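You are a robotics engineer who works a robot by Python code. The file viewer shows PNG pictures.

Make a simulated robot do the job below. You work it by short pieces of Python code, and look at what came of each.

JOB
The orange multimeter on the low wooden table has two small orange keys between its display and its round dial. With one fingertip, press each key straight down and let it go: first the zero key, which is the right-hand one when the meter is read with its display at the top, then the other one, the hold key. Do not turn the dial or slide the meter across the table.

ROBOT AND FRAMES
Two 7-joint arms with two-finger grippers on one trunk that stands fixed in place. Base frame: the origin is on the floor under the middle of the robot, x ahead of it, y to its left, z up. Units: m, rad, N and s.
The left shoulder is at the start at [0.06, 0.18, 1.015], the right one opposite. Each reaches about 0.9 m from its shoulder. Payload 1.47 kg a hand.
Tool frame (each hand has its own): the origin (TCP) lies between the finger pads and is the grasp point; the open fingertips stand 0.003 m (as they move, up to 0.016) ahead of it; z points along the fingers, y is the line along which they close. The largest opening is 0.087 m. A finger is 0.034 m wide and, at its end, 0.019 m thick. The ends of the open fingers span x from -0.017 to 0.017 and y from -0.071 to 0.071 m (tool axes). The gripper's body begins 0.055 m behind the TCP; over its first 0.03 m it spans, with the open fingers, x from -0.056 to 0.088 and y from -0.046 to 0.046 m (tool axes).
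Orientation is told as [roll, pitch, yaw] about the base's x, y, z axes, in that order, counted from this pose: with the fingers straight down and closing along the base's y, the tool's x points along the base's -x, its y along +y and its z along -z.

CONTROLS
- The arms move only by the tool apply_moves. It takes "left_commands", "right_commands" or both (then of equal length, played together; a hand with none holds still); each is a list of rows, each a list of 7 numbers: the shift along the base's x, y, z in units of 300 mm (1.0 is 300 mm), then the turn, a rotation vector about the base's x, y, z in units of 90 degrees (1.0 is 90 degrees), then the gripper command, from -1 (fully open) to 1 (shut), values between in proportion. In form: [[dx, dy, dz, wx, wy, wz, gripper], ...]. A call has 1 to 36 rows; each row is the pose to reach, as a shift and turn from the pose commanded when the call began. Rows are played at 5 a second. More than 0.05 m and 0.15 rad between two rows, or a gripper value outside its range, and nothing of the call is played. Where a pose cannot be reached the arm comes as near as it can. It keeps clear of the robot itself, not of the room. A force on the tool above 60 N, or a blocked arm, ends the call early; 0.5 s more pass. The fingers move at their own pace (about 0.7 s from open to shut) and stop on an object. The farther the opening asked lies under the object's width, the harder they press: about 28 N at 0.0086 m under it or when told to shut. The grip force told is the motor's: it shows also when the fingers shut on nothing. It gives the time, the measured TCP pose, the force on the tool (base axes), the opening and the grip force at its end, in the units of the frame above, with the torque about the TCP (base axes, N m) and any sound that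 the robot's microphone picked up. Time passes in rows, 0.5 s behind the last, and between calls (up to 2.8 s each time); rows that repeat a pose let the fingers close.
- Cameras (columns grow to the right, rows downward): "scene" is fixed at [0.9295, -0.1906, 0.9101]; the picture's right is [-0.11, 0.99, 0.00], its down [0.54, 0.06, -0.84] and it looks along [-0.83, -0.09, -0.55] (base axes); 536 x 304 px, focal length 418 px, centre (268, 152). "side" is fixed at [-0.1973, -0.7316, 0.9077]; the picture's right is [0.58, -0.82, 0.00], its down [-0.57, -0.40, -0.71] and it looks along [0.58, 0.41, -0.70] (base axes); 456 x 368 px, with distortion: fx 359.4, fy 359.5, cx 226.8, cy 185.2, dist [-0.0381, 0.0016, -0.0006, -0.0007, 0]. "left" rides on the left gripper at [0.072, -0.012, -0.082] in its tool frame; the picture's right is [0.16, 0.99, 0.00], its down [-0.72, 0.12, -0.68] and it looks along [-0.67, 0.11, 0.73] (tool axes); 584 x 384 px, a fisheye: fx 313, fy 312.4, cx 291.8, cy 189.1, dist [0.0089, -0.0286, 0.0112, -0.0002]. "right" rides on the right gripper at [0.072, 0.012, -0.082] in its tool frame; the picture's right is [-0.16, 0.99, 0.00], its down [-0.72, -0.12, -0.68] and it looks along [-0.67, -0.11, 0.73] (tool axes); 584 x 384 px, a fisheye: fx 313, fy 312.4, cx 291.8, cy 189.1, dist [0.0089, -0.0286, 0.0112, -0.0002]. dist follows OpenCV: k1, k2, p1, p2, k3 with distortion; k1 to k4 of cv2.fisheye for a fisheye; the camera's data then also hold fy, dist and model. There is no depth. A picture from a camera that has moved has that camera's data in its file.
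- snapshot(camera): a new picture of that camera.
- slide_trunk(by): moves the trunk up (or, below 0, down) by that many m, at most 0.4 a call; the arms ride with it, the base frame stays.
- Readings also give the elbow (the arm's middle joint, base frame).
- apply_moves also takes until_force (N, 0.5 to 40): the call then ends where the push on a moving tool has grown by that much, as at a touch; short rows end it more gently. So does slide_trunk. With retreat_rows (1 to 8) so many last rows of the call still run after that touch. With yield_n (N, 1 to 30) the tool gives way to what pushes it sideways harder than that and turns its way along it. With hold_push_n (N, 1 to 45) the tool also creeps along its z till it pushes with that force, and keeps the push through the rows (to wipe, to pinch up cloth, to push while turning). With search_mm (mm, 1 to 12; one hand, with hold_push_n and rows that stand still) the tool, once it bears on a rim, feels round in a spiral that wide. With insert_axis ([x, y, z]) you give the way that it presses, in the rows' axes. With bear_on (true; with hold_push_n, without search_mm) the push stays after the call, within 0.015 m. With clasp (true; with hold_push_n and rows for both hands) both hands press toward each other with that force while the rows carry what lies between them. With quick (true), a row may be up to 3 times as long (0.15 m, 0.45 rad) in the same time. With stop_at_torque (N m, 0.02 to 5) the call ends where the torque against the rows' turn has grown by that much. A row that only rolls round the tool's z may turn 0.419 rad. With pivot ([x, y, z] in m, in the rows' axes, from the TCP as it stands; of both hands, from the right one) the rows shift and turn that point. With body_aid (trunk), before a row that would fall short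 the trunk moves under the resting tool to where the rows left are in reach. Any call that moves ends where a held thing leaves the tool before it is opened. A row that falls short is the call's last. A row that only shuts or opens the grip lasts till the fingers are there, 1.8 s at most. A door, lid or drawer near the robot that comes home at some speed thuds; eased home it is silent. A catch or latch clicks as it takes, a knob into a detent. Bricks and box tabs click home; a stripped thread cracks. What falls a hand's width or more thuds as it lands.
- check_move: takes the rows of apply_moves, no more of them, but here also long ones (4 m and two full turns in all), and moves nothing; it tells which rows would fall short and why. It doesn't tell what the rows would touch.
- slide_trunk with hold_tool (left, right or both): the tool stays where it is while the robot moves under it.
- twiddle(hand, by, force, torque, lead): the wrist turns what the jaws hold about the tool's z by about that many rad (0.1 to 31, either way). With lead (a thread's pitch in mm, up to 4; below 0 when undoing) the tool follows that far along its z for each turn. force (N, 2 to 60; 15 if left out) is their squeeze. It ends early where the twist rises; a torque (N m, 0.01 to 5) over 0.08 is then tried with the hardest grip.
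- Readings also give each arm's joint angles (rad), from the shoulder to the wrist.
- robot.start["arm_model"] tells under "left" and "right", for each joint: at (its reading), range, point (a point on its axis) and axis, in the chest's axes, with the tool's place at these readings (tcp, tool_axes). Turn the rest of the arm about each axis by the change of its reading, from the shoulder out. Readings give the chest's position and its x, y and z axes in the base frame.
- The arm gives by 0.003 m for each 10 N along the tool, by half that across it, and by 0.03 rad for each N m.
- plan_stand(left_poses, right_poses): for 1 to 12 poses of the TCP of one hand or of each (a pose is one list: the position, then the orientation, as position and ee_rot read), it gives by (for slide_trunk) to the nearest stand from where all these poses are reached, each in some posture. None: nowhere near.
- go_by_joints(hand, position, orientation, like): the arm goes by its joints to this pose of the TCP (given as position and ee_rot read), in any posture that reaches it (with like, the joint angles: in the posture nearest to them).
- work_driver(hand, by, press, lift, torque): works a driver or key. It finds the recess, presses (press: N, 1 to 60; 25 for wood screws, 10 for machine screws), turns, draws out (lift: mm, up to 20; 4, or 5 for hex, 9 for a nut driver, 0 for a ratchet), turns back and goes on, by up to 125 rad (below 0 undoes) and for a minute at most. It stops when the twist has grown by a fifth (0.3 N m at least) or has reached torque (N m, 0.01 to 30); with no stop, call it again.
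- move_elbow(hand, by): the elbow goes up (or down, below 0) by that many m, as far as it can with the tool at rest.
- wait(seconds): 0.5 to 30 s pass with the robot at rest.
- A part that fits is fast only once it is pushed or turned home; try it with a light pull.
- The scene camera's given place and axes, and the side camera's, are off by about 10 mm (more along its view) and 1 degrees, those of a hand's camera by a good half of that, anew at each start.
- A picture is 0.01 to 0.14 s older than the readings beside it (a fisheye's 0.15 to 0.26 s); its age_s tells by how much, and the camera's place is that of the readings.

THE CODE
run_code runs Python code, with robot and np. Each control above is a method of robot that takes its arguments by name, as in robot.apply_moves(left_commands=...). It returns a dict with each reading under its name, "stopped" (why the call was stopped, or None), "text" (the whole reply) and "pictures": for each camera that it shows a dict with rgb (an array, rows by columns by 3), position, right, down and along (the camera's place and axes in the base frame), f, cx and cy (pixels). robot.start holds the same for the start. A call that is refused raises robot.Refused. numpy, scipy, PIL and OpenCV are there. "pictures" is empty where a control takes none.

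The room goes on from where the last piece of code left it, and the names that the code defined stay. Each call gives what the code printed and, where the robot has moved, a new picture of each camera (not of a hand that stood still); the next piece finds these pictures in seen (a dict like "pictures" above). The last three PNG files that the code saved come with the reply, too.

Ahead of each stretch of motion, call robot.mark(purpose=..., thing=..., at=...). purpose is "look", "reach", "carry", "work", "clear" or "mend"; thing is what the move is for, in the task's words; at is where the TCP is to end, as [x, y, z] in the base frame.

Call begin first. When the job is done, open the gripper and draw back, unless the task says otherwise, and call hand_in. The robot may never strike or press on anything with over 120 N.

Request:
begin()

```text
The code runs in /workdir/runs/start0.
t: 0.0
left_position: [0.4641, -0.0089, 0.5066]
left_ee_rot: [0.0, 0.0, -0.001]
left_wrist_force: [0.2, 0.4, -1.0]
left_ft_torque: [-0.01, 0.0, -0.02]
left_gripper_width: 0.0866
left_gripper_force: 0.1
left_joint angles: [-0.447, 1.583, -0.305, 1.576, -0.096, 0.131, 0.524]
left_elbow: [0.3945, 0.0235, 1.0231]
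right_position: [0.0691, -0.581, 0.5097]
right_ee_rot: [0.001, 0.0, -0.001]
right_wrist_force: [-0.7, -0.3, 0.3]
right_ft_torque: [-0.04, -0.03, 0.02]
right_gripper_width: 0.0869
right_gripper_force: 0.0
right_joint angles: [1.546, 1.051, -0.009, 1.742, 0.038, -0.002, -1.588]
right_elbow: [0.0681, -0.5444, 1.0379]
trunk travel left (down, up): [-0.014, 0.216]
chest position: [0.0307, -0.0013, 1.0143]
chest axes: [[1.0, 0.0, 0.0], [0.0, 1.0, 0.0], [0.0, 0.0, 1.0]]
at 0 s; pictures: scene, right, left, side
```

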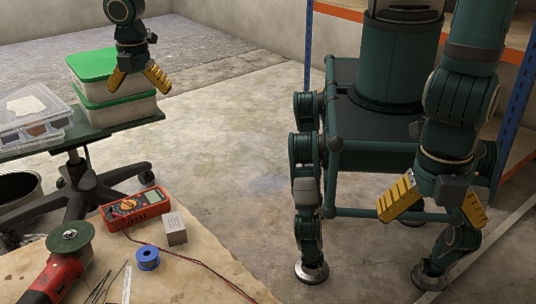

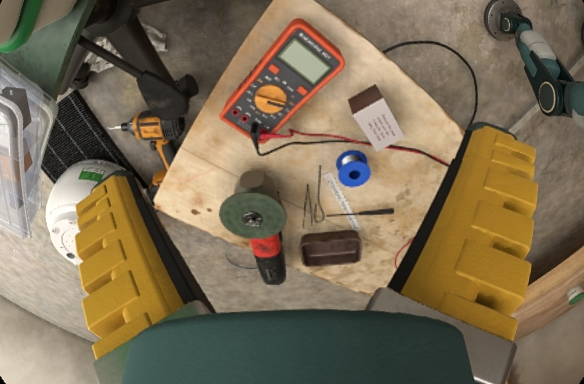

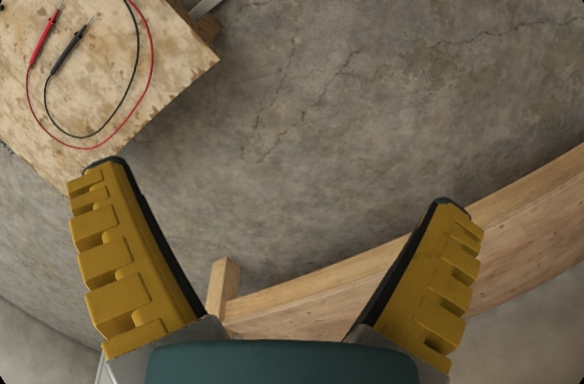

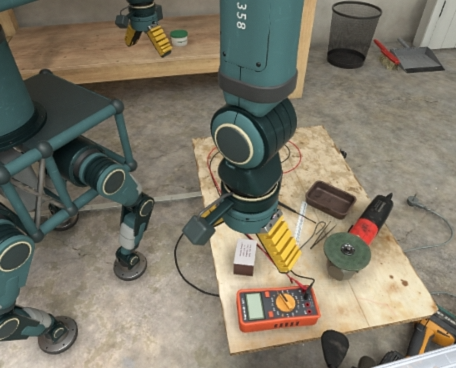

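```python
from PIL import Image
import cv2
S=robot.start
print(S.keys())
for k,p in S['pictures'].items():
    print(k,{a:b for a,b in p.items() if a!='rgb'})
def crop(p,box,s,name):
    im=Image.fromarray(np.asarray(p['rgb']).astype(np.uint8)).crop(box)
    im=im.resize((im.width*s,im.height*s),Image.BICUBIC); im.save(name)
P=S['pictures']
crop(P['right'],(200,0,380,160),6,'a.png')
crop(P['side'],(220,260,340,350),8,'b.png')
crop(P['scene'],(85,170,205,260),8,'c.png')
print(S['arm_model'])
```

```text
dict_keys(['stopped', 'text', 't', 'left_position', 'left_ee_rot', 'left_wrist_force', 'left_ft_torque', 'left_gripper_width', 'left_gripper_force', 'left_joint angles', 'left_elbow', 'right_position', 'right_ee_rot', 'right_wrist_force', 'right_ft_torque', 'right_gripper_width', 'right_gripper_force', 'right_joint angles', 'right_elbow', 'trunk travel left (down, up)', 'chest position', 'chest axes', 'pictures', 'arm_model'])
scene {'position': array([ 0.9295, -0.1906,  0.9101]), 'right': array([-0.1061,  0.9944,  0.    ]), 'down': array([ 0.544 ,  0.0581, -0.8371]), 'along': array([-0.8323, -0.0888, -0.5471]), 'f': 417.6, 'cx': 268.0, 'cy': 152.0, 'age_s': 0.044}
right {'position': array([-0.0031, -0.5705,  0.5943]), 'right': array([ 1.570e-01,  9.876e-01, -5.000e-04]), 'down': array([ 0.7243, -0.1149,  0.6799]), 'along': array([ 0.6714, -0.1071, -0.7333]), 'f': 313.0, 'cx': 291.8, 'cy': 189.1, 'fy': 312.4, 'dist': array([ 0.0089, -0.0286,  0.0112, -0.0002]), 'model': 'fisheye', 'age_s': 0.212}
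left {'position': array([ 0.3933, -0.0208,  0.5878]), 'right': array([-1.584e-01,  9.874e-01,  8.000e-04]), 'down': array([0.7241, 0.1156, 0.68  ]), 'along': array([ 0.6713,  0.1083, -0.7332]), 'f': 313.0, 'cx': 291.8, 'cy': 189.1, 'fy': 312.4, 'dist': array([ 0.0089, -0.0286,  0.0112, -0.0002]), 'model': 'fisheye', 'age_s': 0.243}
side {'position': array([-0.1973, -0.7316,  0.9077]), 'right': array([ 0.5764, -0.8172,  0.    ]), 'down': array([-0.5726, -0.4039, -0.7135]), 'along': array([ 0.583 ,  0.4113, -0.7007]), 'f': 359.4, 'cx': 226.8, 'cy': 185.2, 'fy': 359.5, 'dist': array([-0.0381,  0.0016, -0.0006, -0.0007,  0.    ]), 'model': 'radial', 'age_s': 0.033}
{'left': {'at': [-0.44628, 1.58301, -0.30473, 1.5769, -0.09687, 0.13142, 0.52395], 'range': [[-2.25147, 2.25147], [-1.46608, 2.05949], [-2.56563, 2.56563], [0.03491, 2.56563], [-2.86234, 2.86234], [-2.00713, 2.00713], [-3.00197, 3.00197]], 'point': [[0.03, 0.1229, -0.1556], [0.03, 0.1797, 0.0], [0.1285, 0.135, 0.0149], [0.3628, 0.028, 0.0125], [0.4089, 0.0056, -0.0892], [0.4348, -0.0094, -0.3157], [0.4348, -0.0094, -0.3857]], 'axis': [[0.0, 0.3429, 0.9394], [0.4316, 0.8474, -0.3093], [-0.902, 0.4096, -0.1364], [0.4151, 0.9097, -0.0127], [-0.1134, 0.0656, 0.9914], [0.5004, 0.8658, 0.0], [0.0, 0.0001, 1.0]], 'slides': [False, False, False, False, False, False, False], 'tcp': [0.4348, -0.0094, -0.5081], 'tool_axes': [[-1.0, 0.0001, 0.0], [0.0001, 1.0, -0.0001], [0.0, -0.0001, -1.0]]}, 'right': {'at': [1.54723, 1.05139, -0.0082, 1.74131, 0.0377, -0.00105, -1.58773], 'range': [[-2.25147, 2.25147], [-1.46608, 2.05949], [-2.56563, 2.56563], [0.03491, 2.56563], [-2.86234, 2.86234], [-2.00713, 2.00713], [-3.00197, 3.00197]], 'point': [[0.03, -0.1229, -0.1556], [0.03, -0.1797, 0.0], [0.0322, -0.2873, 0.0184], [0.0376, -0.5447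, 0.0244], [0.0384, -0.5821, -0.0831], [0.0384, -0.5819, -0.3116], [0.0384, -0.5819, -0.3816]], 'axis': [[0.0, 0.3429, -0.9394], [0.9997, 0.0222, 0.0081], [0.0205, -0.9855, 0.1687], [0.9998, 0.0208, 0.0], [0.0, 0.001, -1.0], [0.9999, -0.0169, 0.0], [0.0, 0.0, -1.0]], 'slides': [False, False, False, False, False, False, False], 'tcp': [0.0384, -0.5819, -0.504], 'tool_axes': [[-1.0, 0.0, 0.0], [0.0, 1.0, 0.0], [0.0, 0.0, -1.0]]}}
at 0 s; pictures: a.png, b.png, c.png
```

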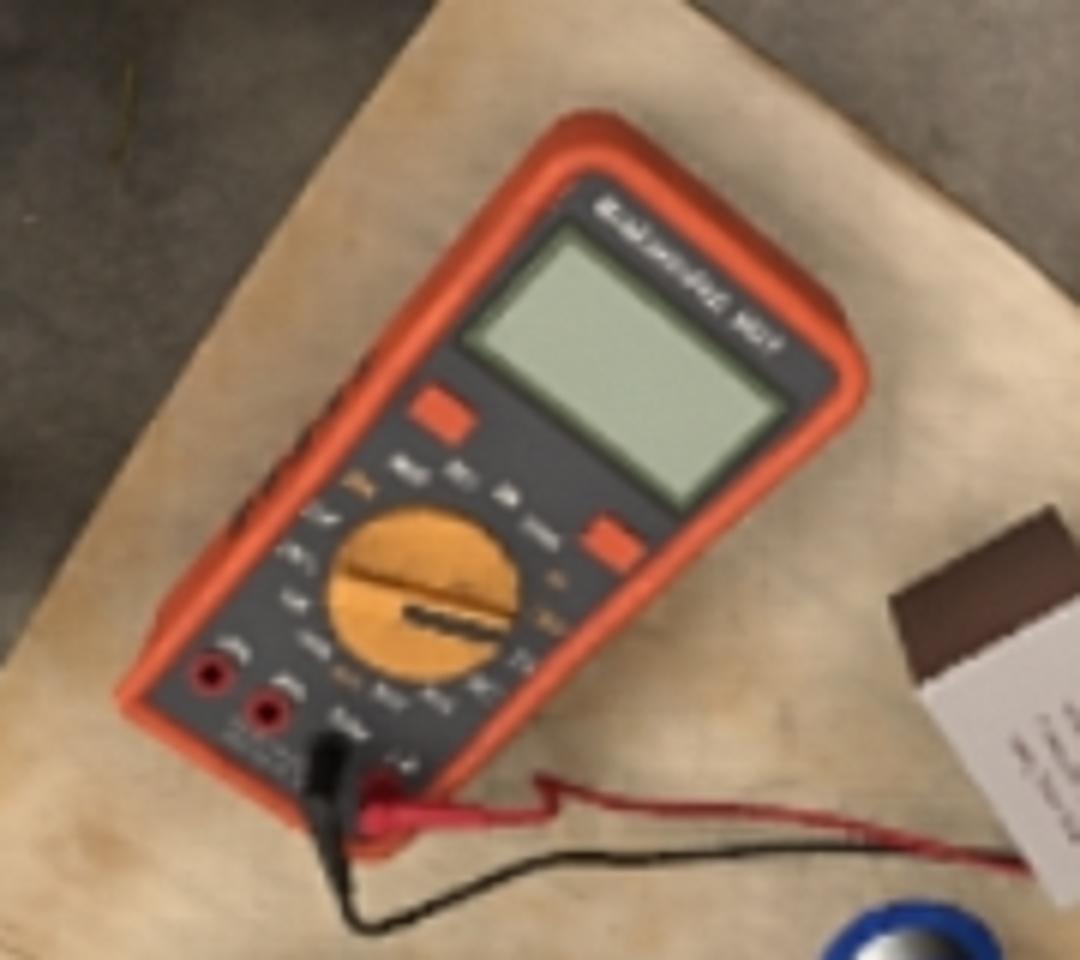

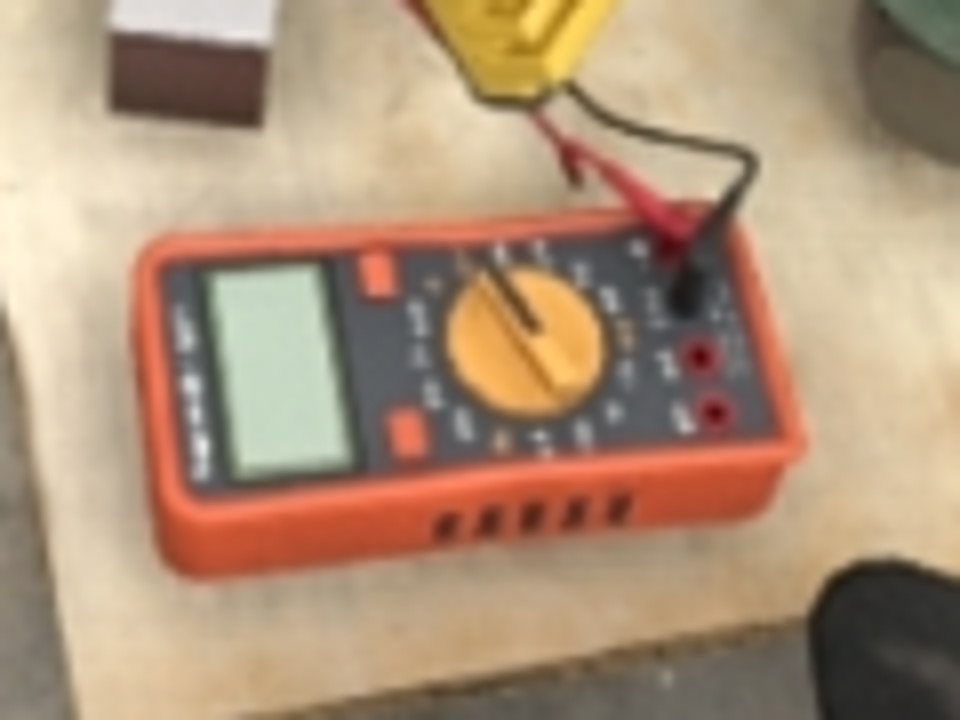

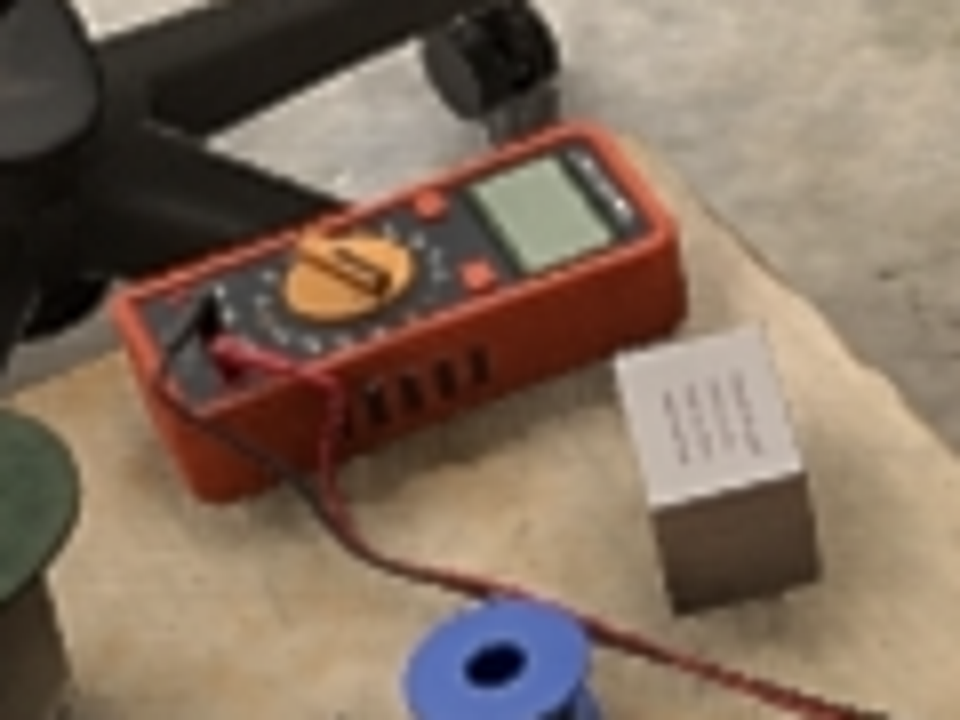

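```python
def ray(p,uv):
    K=np.array([[p['f'],0,p['cx']],[0,p.get('fy',p['f']),p['cy']],[0,0,1.]])
    pt=np.array(uv,float).reshape(1,1,2)
    m=p.get('model')
    if m=='fisheye': n=cv2.fisheye.undistortPoints(pt,K,np.array(p['dist'],float))[0,0]
    elif m: n=cv2.undistortPoints(pt,K,np.array(p['dist'],float))[0,0]
    else: n=np.array([(uv[0]-p['cx'])/p['f'],(uv[1]-p['cy'])/p['f']])
    d=n[0]*np.array(p['right'])+n[1]*np.array(p['down'])+np.array(p['along'])
    return np.array(p['position'],float),d/np.linalg.norm(d)
def proj(p,X):
    X=np.atleast_2d(X)-p['position']
    c=np.stack([X@p['right'],X@p['down'],X@p['along']],1)
    K=np.array([[p['f'],0,p['cx']],[0,p.get('fy',p['f']),p['cy']],[0,0,1.]])
    m=p.get('model')
    if m=='fisheye': return cv2.fisheye.projectPoints(c.reshape(-1,1,3),np.zeros(3),np.zeros(3),K,np.array(p['dist'],float))[0].reshape(-1,2)
    return cv2.projectPoints(c.reshape(-1,1,3),np.zeros(3),np.zeros(3),K,np.array(p['dist'],float) if m else None)[0].reshape(-1,2)
def tri(rs):
    A=0;b=0
    for o,d in rs:
        M=np.eye(3)-np.outer(d,d);A=A+M;b=b+M@o
    X=np.linalg.solve(A,b)
    return X,[float(np.linalg.norm(np.cross(X-o,d))) for o,d in rs]
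R_=lambda u,v:(200+u/6-.5,v/6-.5)
Si=lambda u,v:(220+u/8-.5,260+v/8-.5)
Sc=lambda u,v:(85+u/8-.5,170+v/8-.5)
F={'zero':(R_(613,542),Si(378,272),Sc(478,274)),
'hold':(R_(441,413),Si(407,433),Sc(428,204)),
'dial':(R_(424,595),Si(526,339),Sc(349,275)),
'dTL':(R_(568,230),Si(208,272),Sc(553,158)),
'dTR':(R_(782,408),Si(322,263),Sc(613,237)),
'dBR':(R_(682,506),Si(354,466),Sc(527,270)),
'dBL':(R_(470,340),Si(238,476),Sc(471,188)),
}
# corners: in the side picture up is -u, right is -v
F['dTL']=(R_(568,230),Si(238,476),Sc(553,158))
F['dTR']=(R_(782,408),Si(208,272),Sc(613,237))
F['dBR']=(R_(682,506),Si(322,263),Sc(527,270))
F['dBL']=(R_(470,340),Si(354,466),Sc(471,188))
np.set_printoptions(precision=4,suppress=True)
for k,(a,b,c) in F.items():
    ra,rb,rc=ray(P['right'],a),ray(P['side'],b),ray(P['scene'],c)
    X,e=tri([ra,rb,rc]); print(k,X,np.array(e),tri([ra,rc])[0],tri([rb,rc])[0],tri([ra,rb])[0])
Image.fromarray(P['right']['rgb']).resize((1168,768),Image.BICUBIC).save('a.png')
Image.fromarray(P['side']['rgb']).resize((1368,1104),Image.BICUBIC).save('b.png')
Image.fromarray(P['scene']['rgb']).resize((1608,912),Image.BICUBIC).save('c.png')
```

```text
zero [ 0.16   -0.5848  0.2272] [0.0046 0.0048 0.0006] [ 0.1635 -0.5841  0.2303] [ 0.1566 -0.5855  0.2247] [ 0.163  -0.584   0.2208]
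hold [ 0.1263 -0.6142  0.2257] [0.0042 0.0045 0.0004] [ 0.1293 -0.6141  0.2283] [ 0.1233 -0.6143  0.2237] [ 0.1268 -0.6139  0.2243]
dial [ 0.1654 -0.6255  0.2277] [0.0051 0.0049 0.0003] [ 0.1688 -0.6247  0.2309] [ 0.1618 -0.626   0.2249] [ 0.166  -0.6257  0.2266]
dTL [ 0.0935 -0.584   0.2211] [0.0032 0.0034 0.001 ] [ 0.0962 -0.5836  0.2236] [ 0.091  -0.5846  0.2198] [ 0.0971 -0.5826  0.2103]
dTR [ 0.1356 -0.5478  0.2253] [0.0045 0.0048 0.0021] [ 0.1392 -0.5472  0.2286] [ 0.1321 -0.5494  0.2231] [ 0.1454 -0.543   0.2017]
dBR [ 0.1547 -0.5705  0.2255] [0.0046 0.0048 0.0011] [ 0.1582 -0.5695  0.2288] [ 0.1512 -0.5718  0.2231] [ 0.1621 -0.5681  0.2095]
dBL [ 0.1127 -0.6062  0.2217] [0.0042 0.004  0.0004] [ 0.1156 -0.6056  0.2246] [ 0.1096 -0.6064  0.2199] [ 0.1154 -0.606   0.2149]
at 0 s; pictures: a.png, b.png, c.png
```

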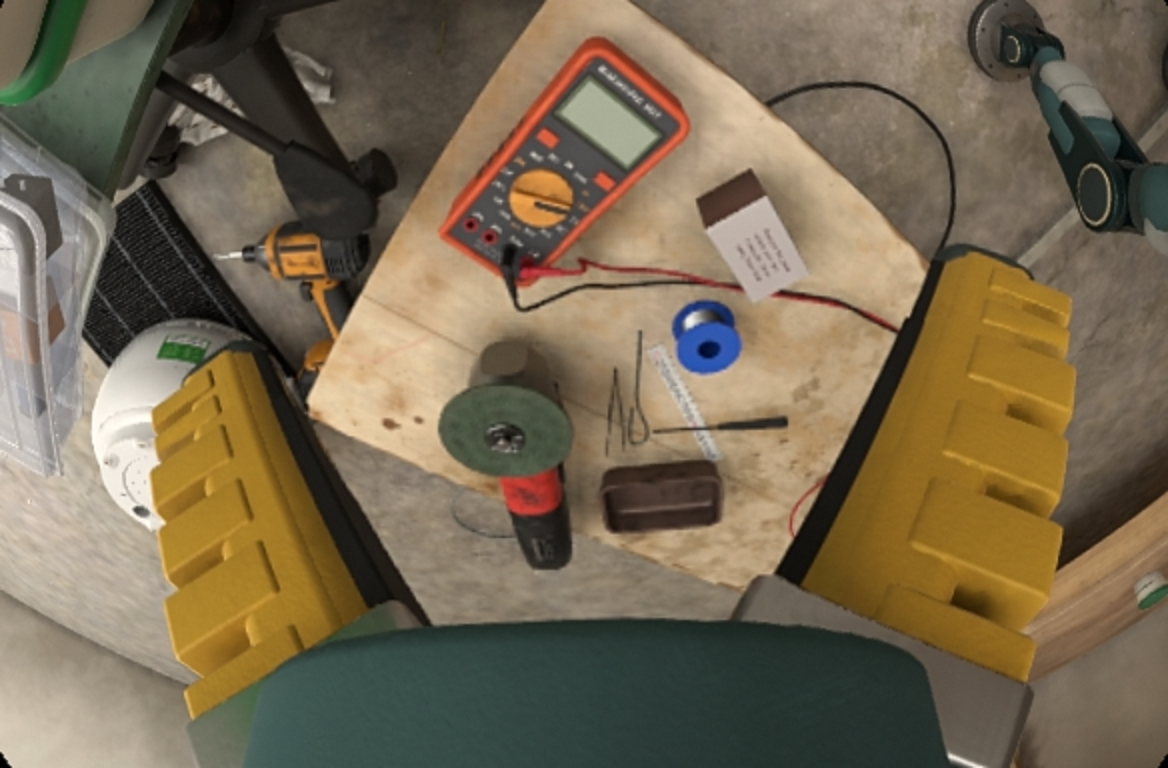

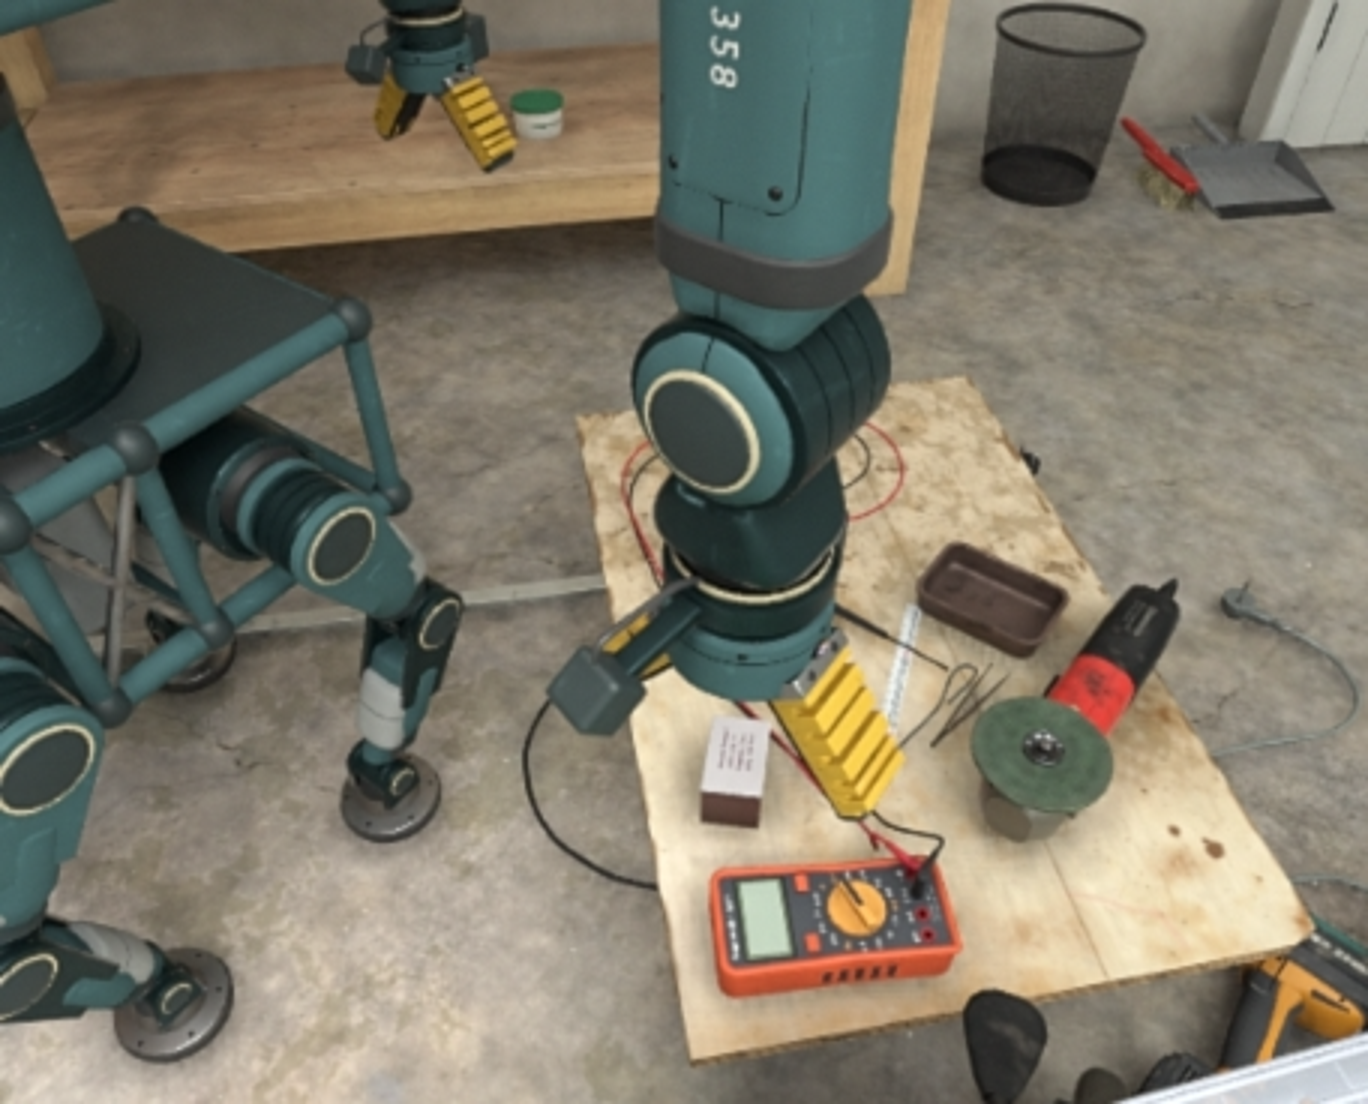

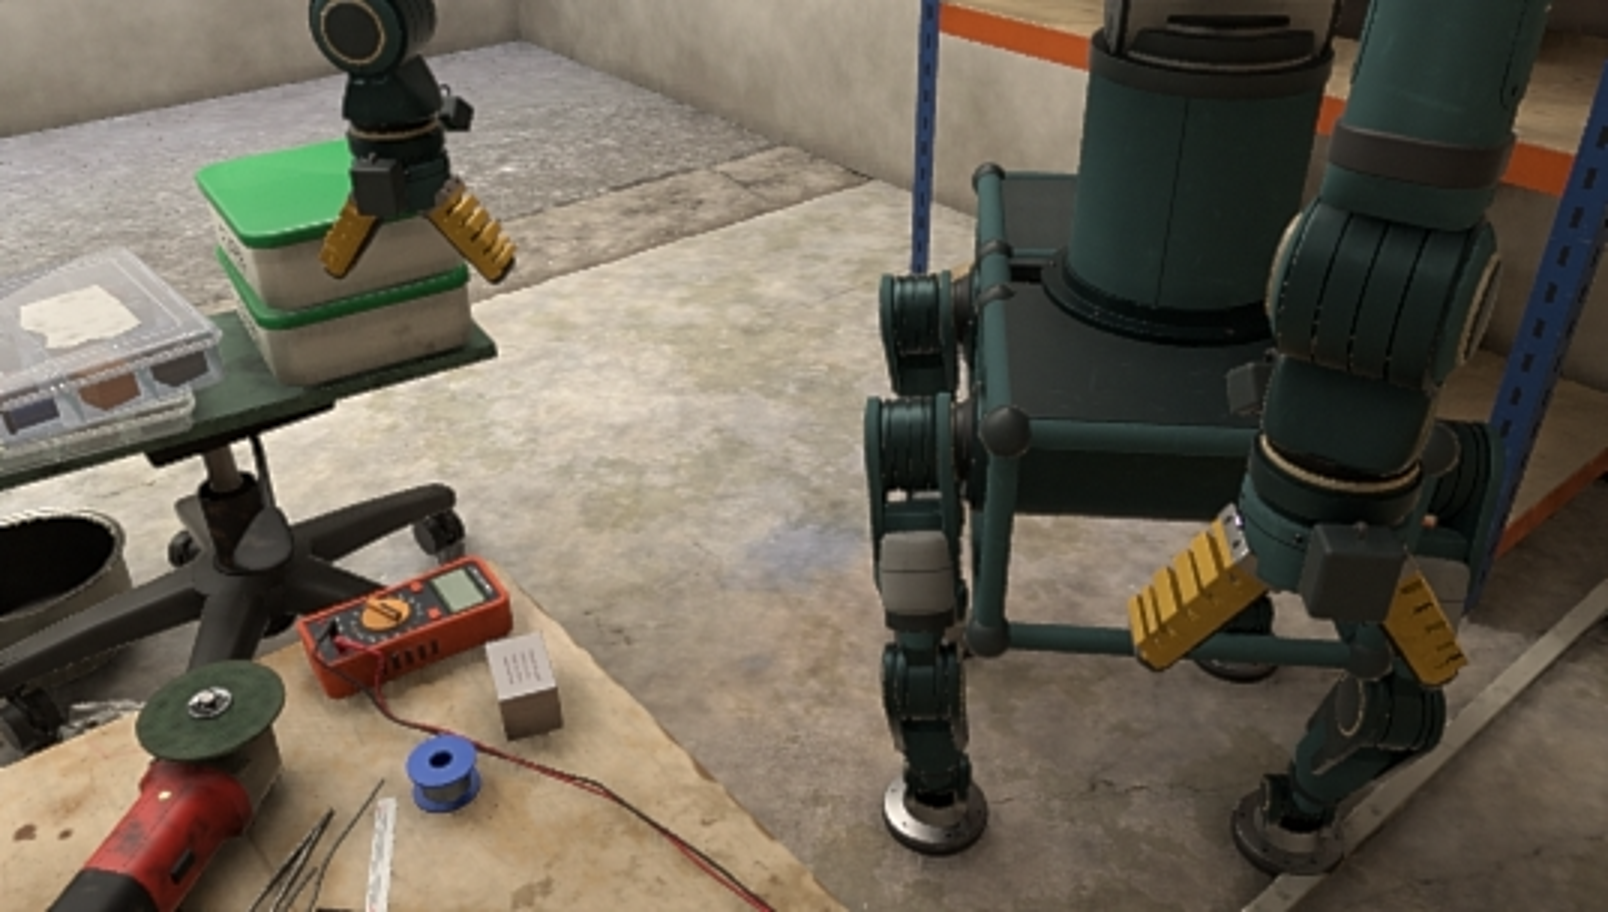

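```python
crop(P['side'],(240,200,320,290),10,'a.png')
crop(P['scene'],(365,160,500,240),8,'b.png')
a=Image.fromarray(P['left']['rgb']).crop((55,140,185,270)).resize((780,780),Image.BICUBIC)
b=Image.fromarray(P['left']['rgb']).crop((380,180,510,310)).resize((780,780),Image.BICUBIC)
c=Image.new('RGB',(1560,780));c.paste(a,(0,0));c.paste(b,(780,0))
c=Image.fromarray((255*(np.asarray(c)/255.)**0.6).astype(np.uint8));c.save('c.png')
```

```text
at 0 s; pictures: a.png, b.png, c.png
```

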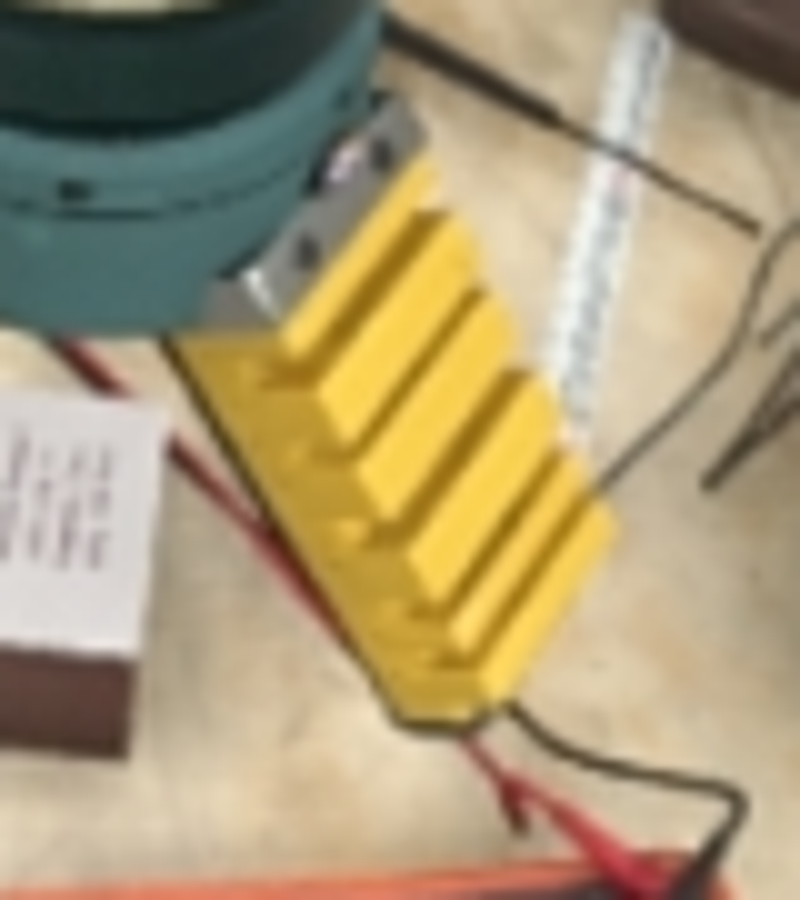

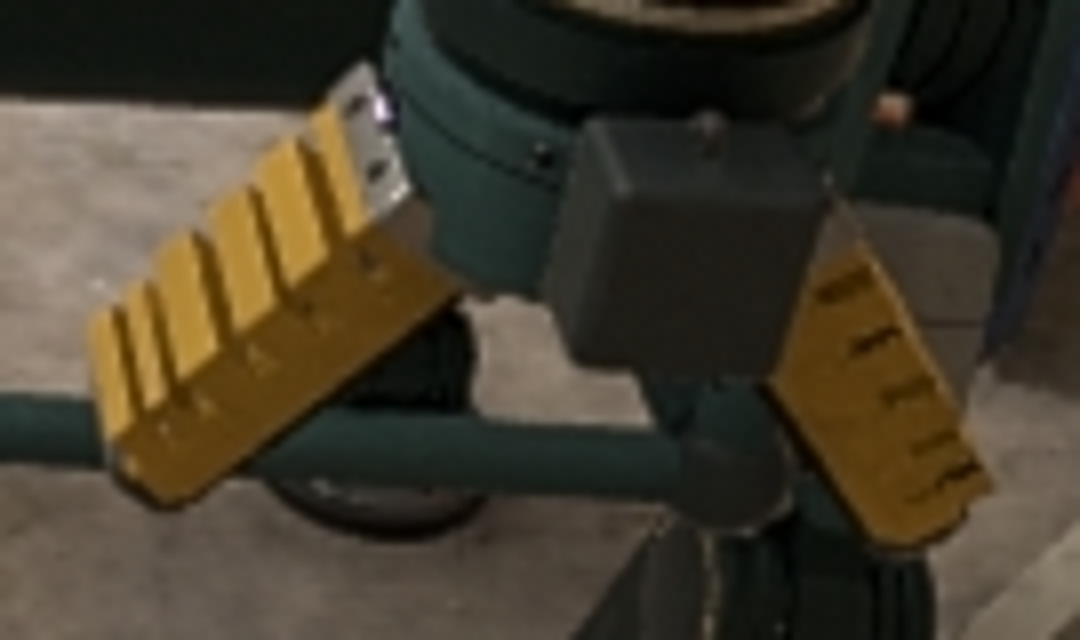

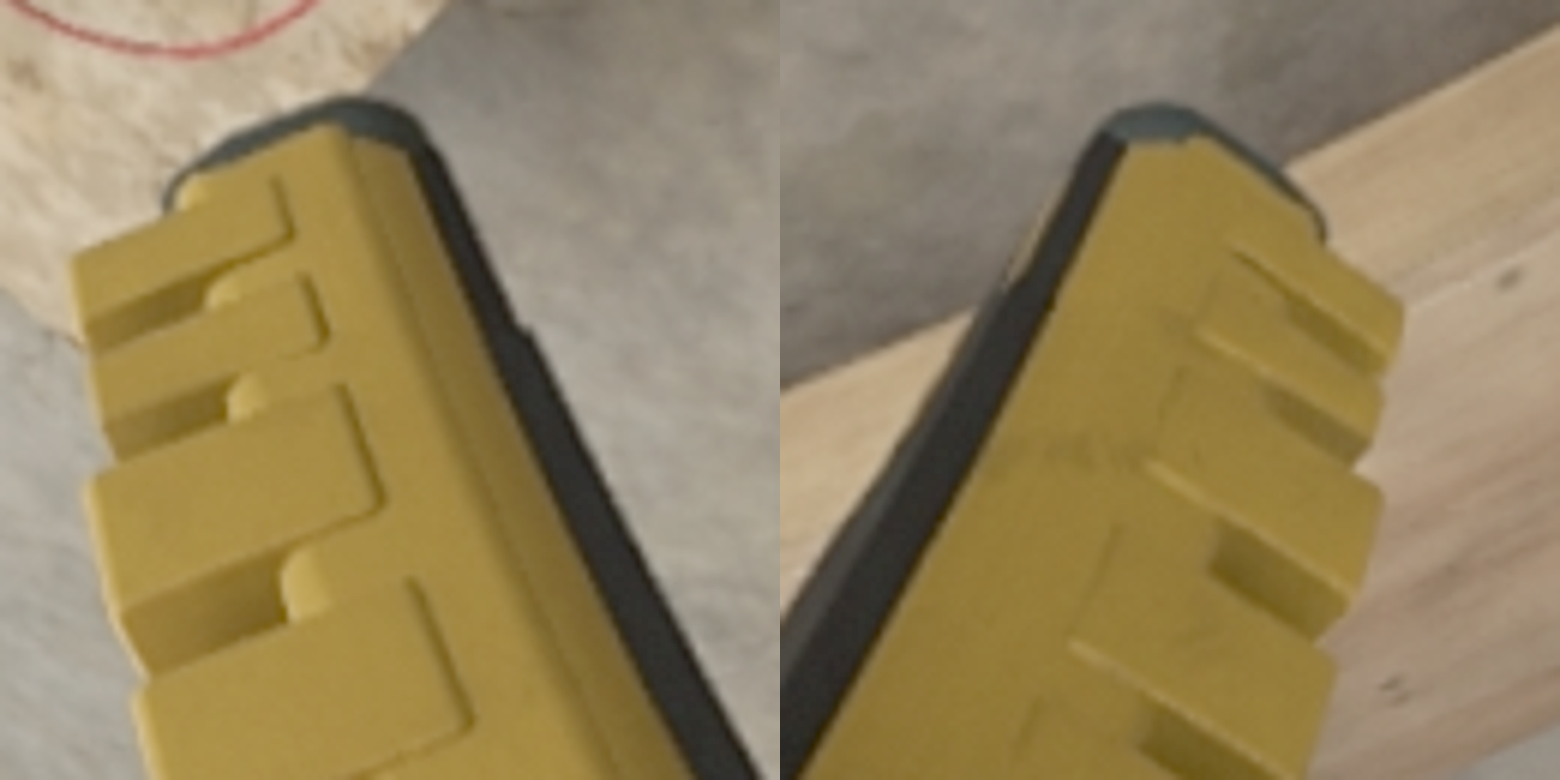

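```python
from PIL import ImageDraw
from scipy.spatial.transform import Rotation as Rot
def avg(cam,n=6):
    ps=[robot.snapshot(camera=cam)['pictures'][cam] for _ in range(n)]
    p=dict(ps[-1]); p['rgb']=np.mean([q['rgb'] for q in ps],0).astype(np.uint8); return p
A0={c:avg(c,4) for c in ('right','side','scene')}
def zoom(p,box,s,g=0.7):
    im=Image.fromarray((255*(np.asarray(p['rgb'])/255.)**g).astype(np.uint8)).crop(box)
    return im.resize((im.width*s,im.height*s),Image.LANCZOS)
zoom(A0['right'],(60,160,230,370),6).save('a.png')
zoom(A0['right'],(360,110,550,350),6).save('b.png')
zoom(A0['scene'],(95,180,180,240),14).save('c.png')
R0=np.diag([-1.,1,-1])
def toolR(rpy): return Rot.from_euler('xyz',rpy).as_matrix()@R0
Rt=toolR(S['right_ee_rot']); pt=np.array(S['right_position'])
p=A0['right']
print(Rt.T@(p['position']-pt),Rt.T@p['right'],Rt.T@p['down'],Rt.T@p['along'], p['position'])
```

```text
[ 0.0722  0.0105 -0.0846] [-0.156   0.9878  0.0015] [-0.7244 -0.1135 -0.68  ] [-0.6715 -0.1072  0.7332] [-0.0031 -0.5705  0.5943]
at 0 s; pictures: a.png, b.png, c.png
```

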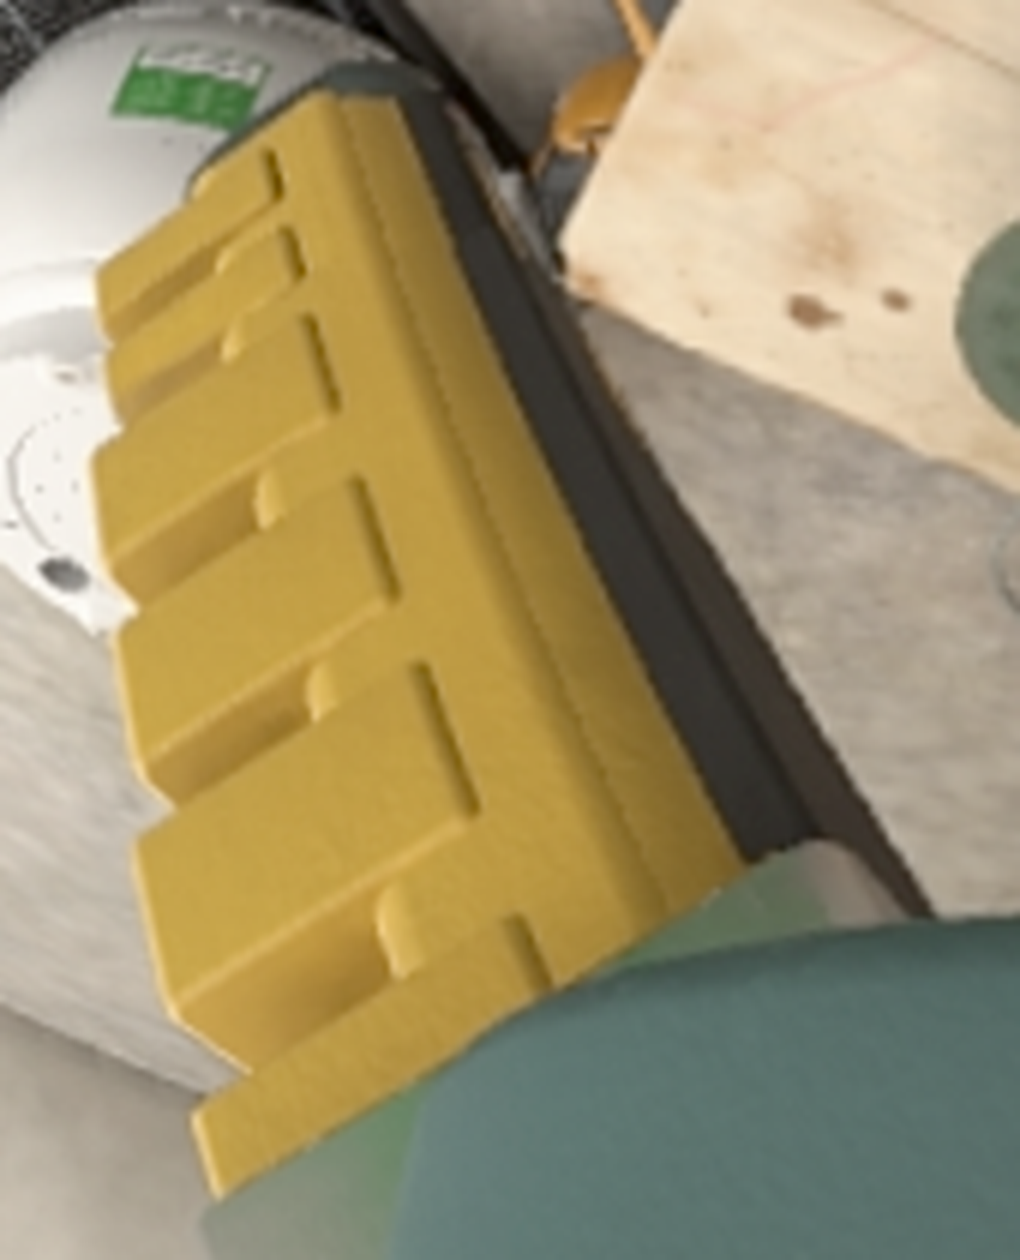

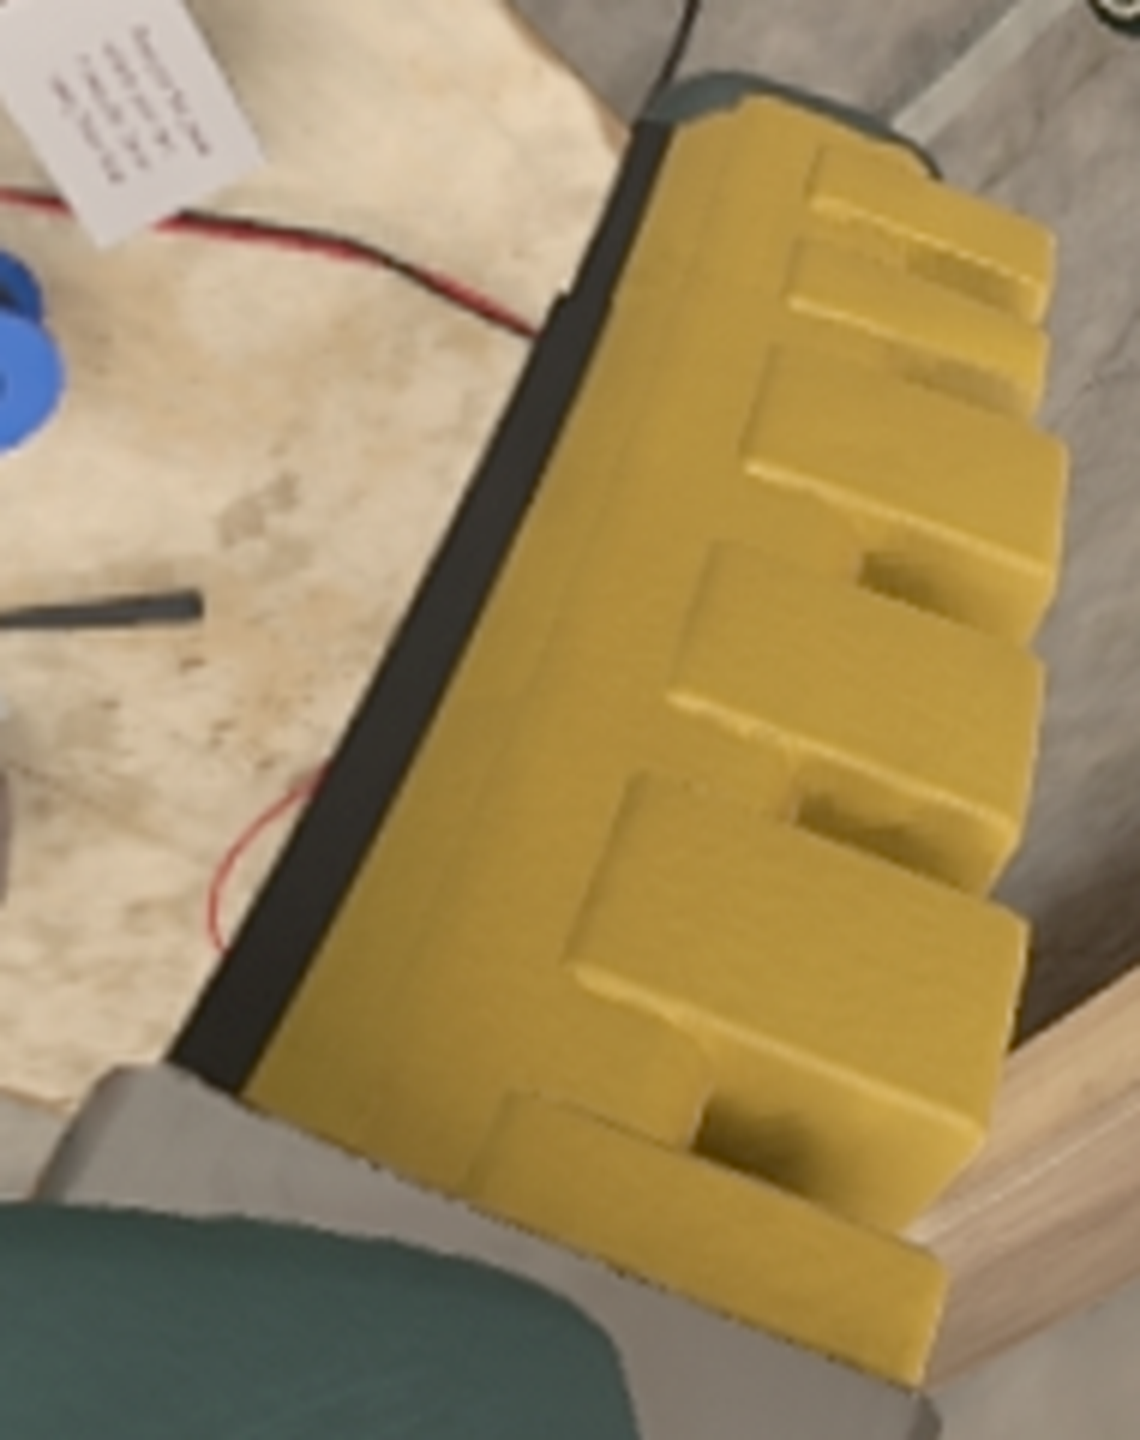

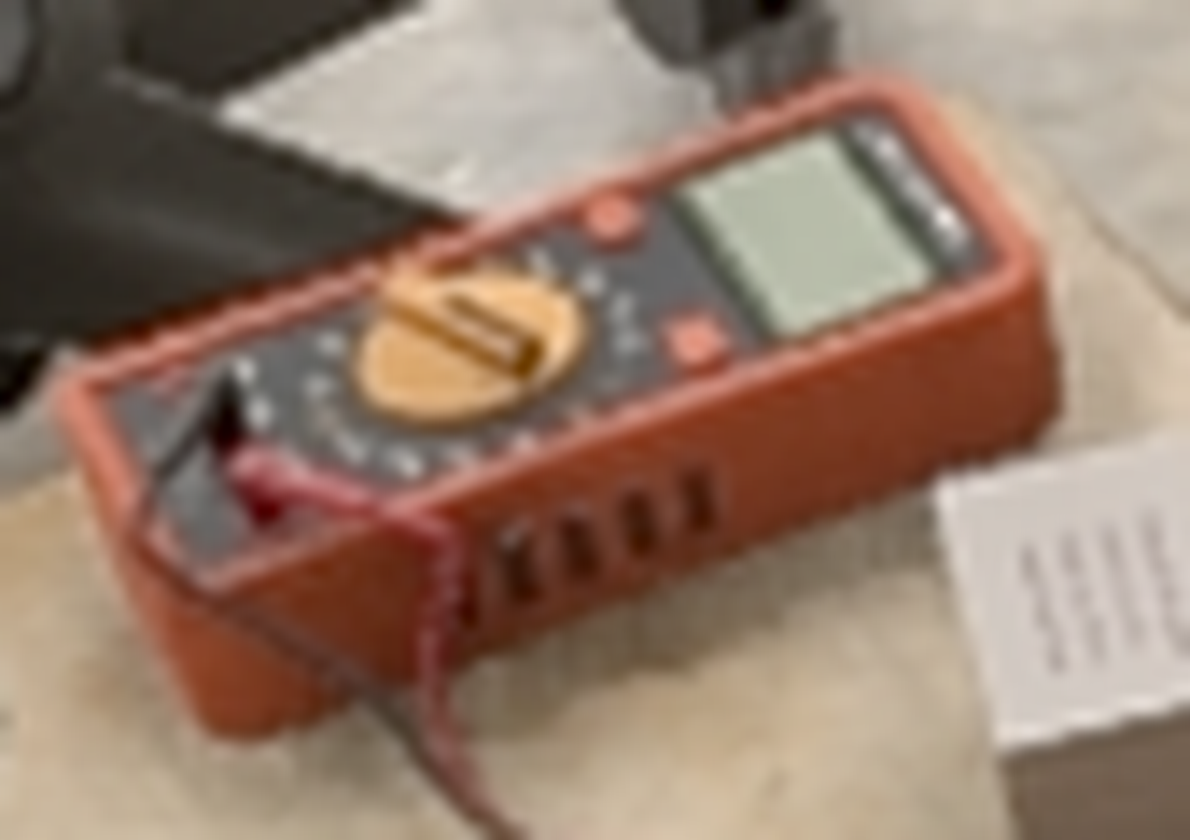

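```python
from scipy.optimize import least_squares
FP=[((97,270),(1054,232)),((103,320),(1047,291)),((106,352),(1048,337)),((115,400),(1038,400)),((92,457),(1067,447)),((108,560),(1052,578)),((115,635),(1043,668)),((141,768),(1014,830)),((135,845),(1028,920)),((175,1010),(980,1132)),((195,1115),(946,1265)),((218,1195),(920,1385)),
((265,150),(826,148)),((277,196),(812,203)),((297,274),(792,300)),((330,408),(748,466)),((386,598),(673,697)),((464,815),(574,967)),((330,92),(750,96)),((395,98),(675,125)),((456,238),(610,300)),((745,865),(245,1095))]
FL=np.array([[60+a[0]/6-.5,160+a[1]/6-.5] for a,b in FP]); FR=np.array([[360+b[0]/6-.5,110+b[1]/6-.5] for a,b in FP])
c0=np.array([0.072,0.012,-0.082])
al=np.array([-0.6714,-0.1077,0.7332]);al/=np.linalg.norm(al)
ri=np.array([-0.1584,0.9874,0]);ri-=al*(ri@al);ri/=np.linalg.norm(ri)
Rc0=np.stack([ri,np.cross(al,ri),al],1);print(Rc0.T)
def cam(e,pos=np.zeros(3),R=np.eye(3)):
    Rc=R@Rot.from_rotvec(e[3:6]).as_matrix()@Rc0
    q={k:P['right'][k] for k in('f','fy','cx','cy','dist','model')}
    q.update(position=pos+R@(c0+e[:3]),right=Rc[:,0],down=Rc[:,1],along=Rc[:,2]);return q
M=np.array([1,-1,1.])
def fpts(q):
    out=[]
    for a,b in zip(FL,FR):
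        o,d=ray(q,a); out.append(tri([(o*M,d*M),ray(q,b)])[0])
    return np.array(out)
def fres(e):
    q=cam(e);X=fpts(q)
    return np.r_[(proj(q,X)-FR).ravel()/.5,(proj(q,X*M)-FL).ravel()/.5]
print(fpts(cam(np.zeros(6)))*1000, np.std(fres(np.zeros(6))))
r=least_squares(lambda e:np.r_[fres(e),e[:3]/.004,e[3:]/.008],np.zeros(6),x_scale=.01,diff_step=None)
print(r.x,np.std(r.fun)); print(fpts(cam(r.x))*1000)
```

```text
[[-0.1584  0.9874 -0.    ]
 [-0.724  -0.1161 -0.68  ]
 [-0.6714 -0.1077  0.7332]]
[[  1.3351 101.2702   2.3067]
 [  2.3633  95.159   -4.7042]
 [  1.8343  93.1145  -7.9986]
 [  2.5786  87.855  -13.867 ]
 [  3.4164  86.3506 -19.2785]
 [  3.878   78.7883 -28.5945]
 [  4.81    73.8026 -34.8734]
 [  5.1238  66.631  -43.8221]
 [  4.6783  65.366  -48.3427]
 [  4.8646  58.1437 -57.5147]
 [  6.2186  53.4126 -63.1294]
 [  6.1091  50.6974 -67.1418]
 [  4.9836  83.4655   8.8978]
 [  5.3068  78.6643   2.7784]
 [  5.0091  72.4768  -5.6635]
 [  6.4441  61.7687 -19.6824]
 [  7.6207  50.4334 -34.4312]
 [  7.6023  41.0159 -46.9654]
 [  3.6948  81.9246  17.0292]
 [  2.8828  75.0465  15.615 ]
 [  2.0557  62.5655  -0.5983]
 [  5.0843  27.0235 -48.3211]] 0.8141069760326906
[-0.      0.     -0.      0.0034  0.      0.0044] 0.712948202855362
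[[  7.283   92.8749  -4.7691]
 [  7.9478  87.6535 -10.8865]
 [  7.4086  85.8424 -13.8622]
 [  7.8427  81.3158 -19.0208]
 [  8.5148  80.0541 -23.9344]
 [  8.5625  73.4876 -32.266 ]
 [  9.1612  69.1368 -37.9288]
 [  9.0562  62.819  -46.0777]
 [  8.5361  61.7248 -50.2857]
 [  8.2557  55.3014 -58.7726]
 [  9.2508  51.0393 -64.0246]
 [  8.9073  48.6284 -67.7999]
 [  9.8319  77.5355   2.351 ]
 [  9.9317  73.3141  -3.0758]
 [  9.4062  67.8198 -10.655 ]
 [ 10.2579  58.2675 -23.298 ]
 [ 10.8275  48.0023 -36.8022]
 [ 10.3577  39.3296 -48.476 ]
 [  8.5884  76.1566   9.9671]
 [  7.6343  69.9805   8.936 ]
 [  6.3645  58.7936  -5.5931]
 [  7.5911  26.0555 -49.5957]]
at 0 s; pictures: none, as the robot has not moved
```

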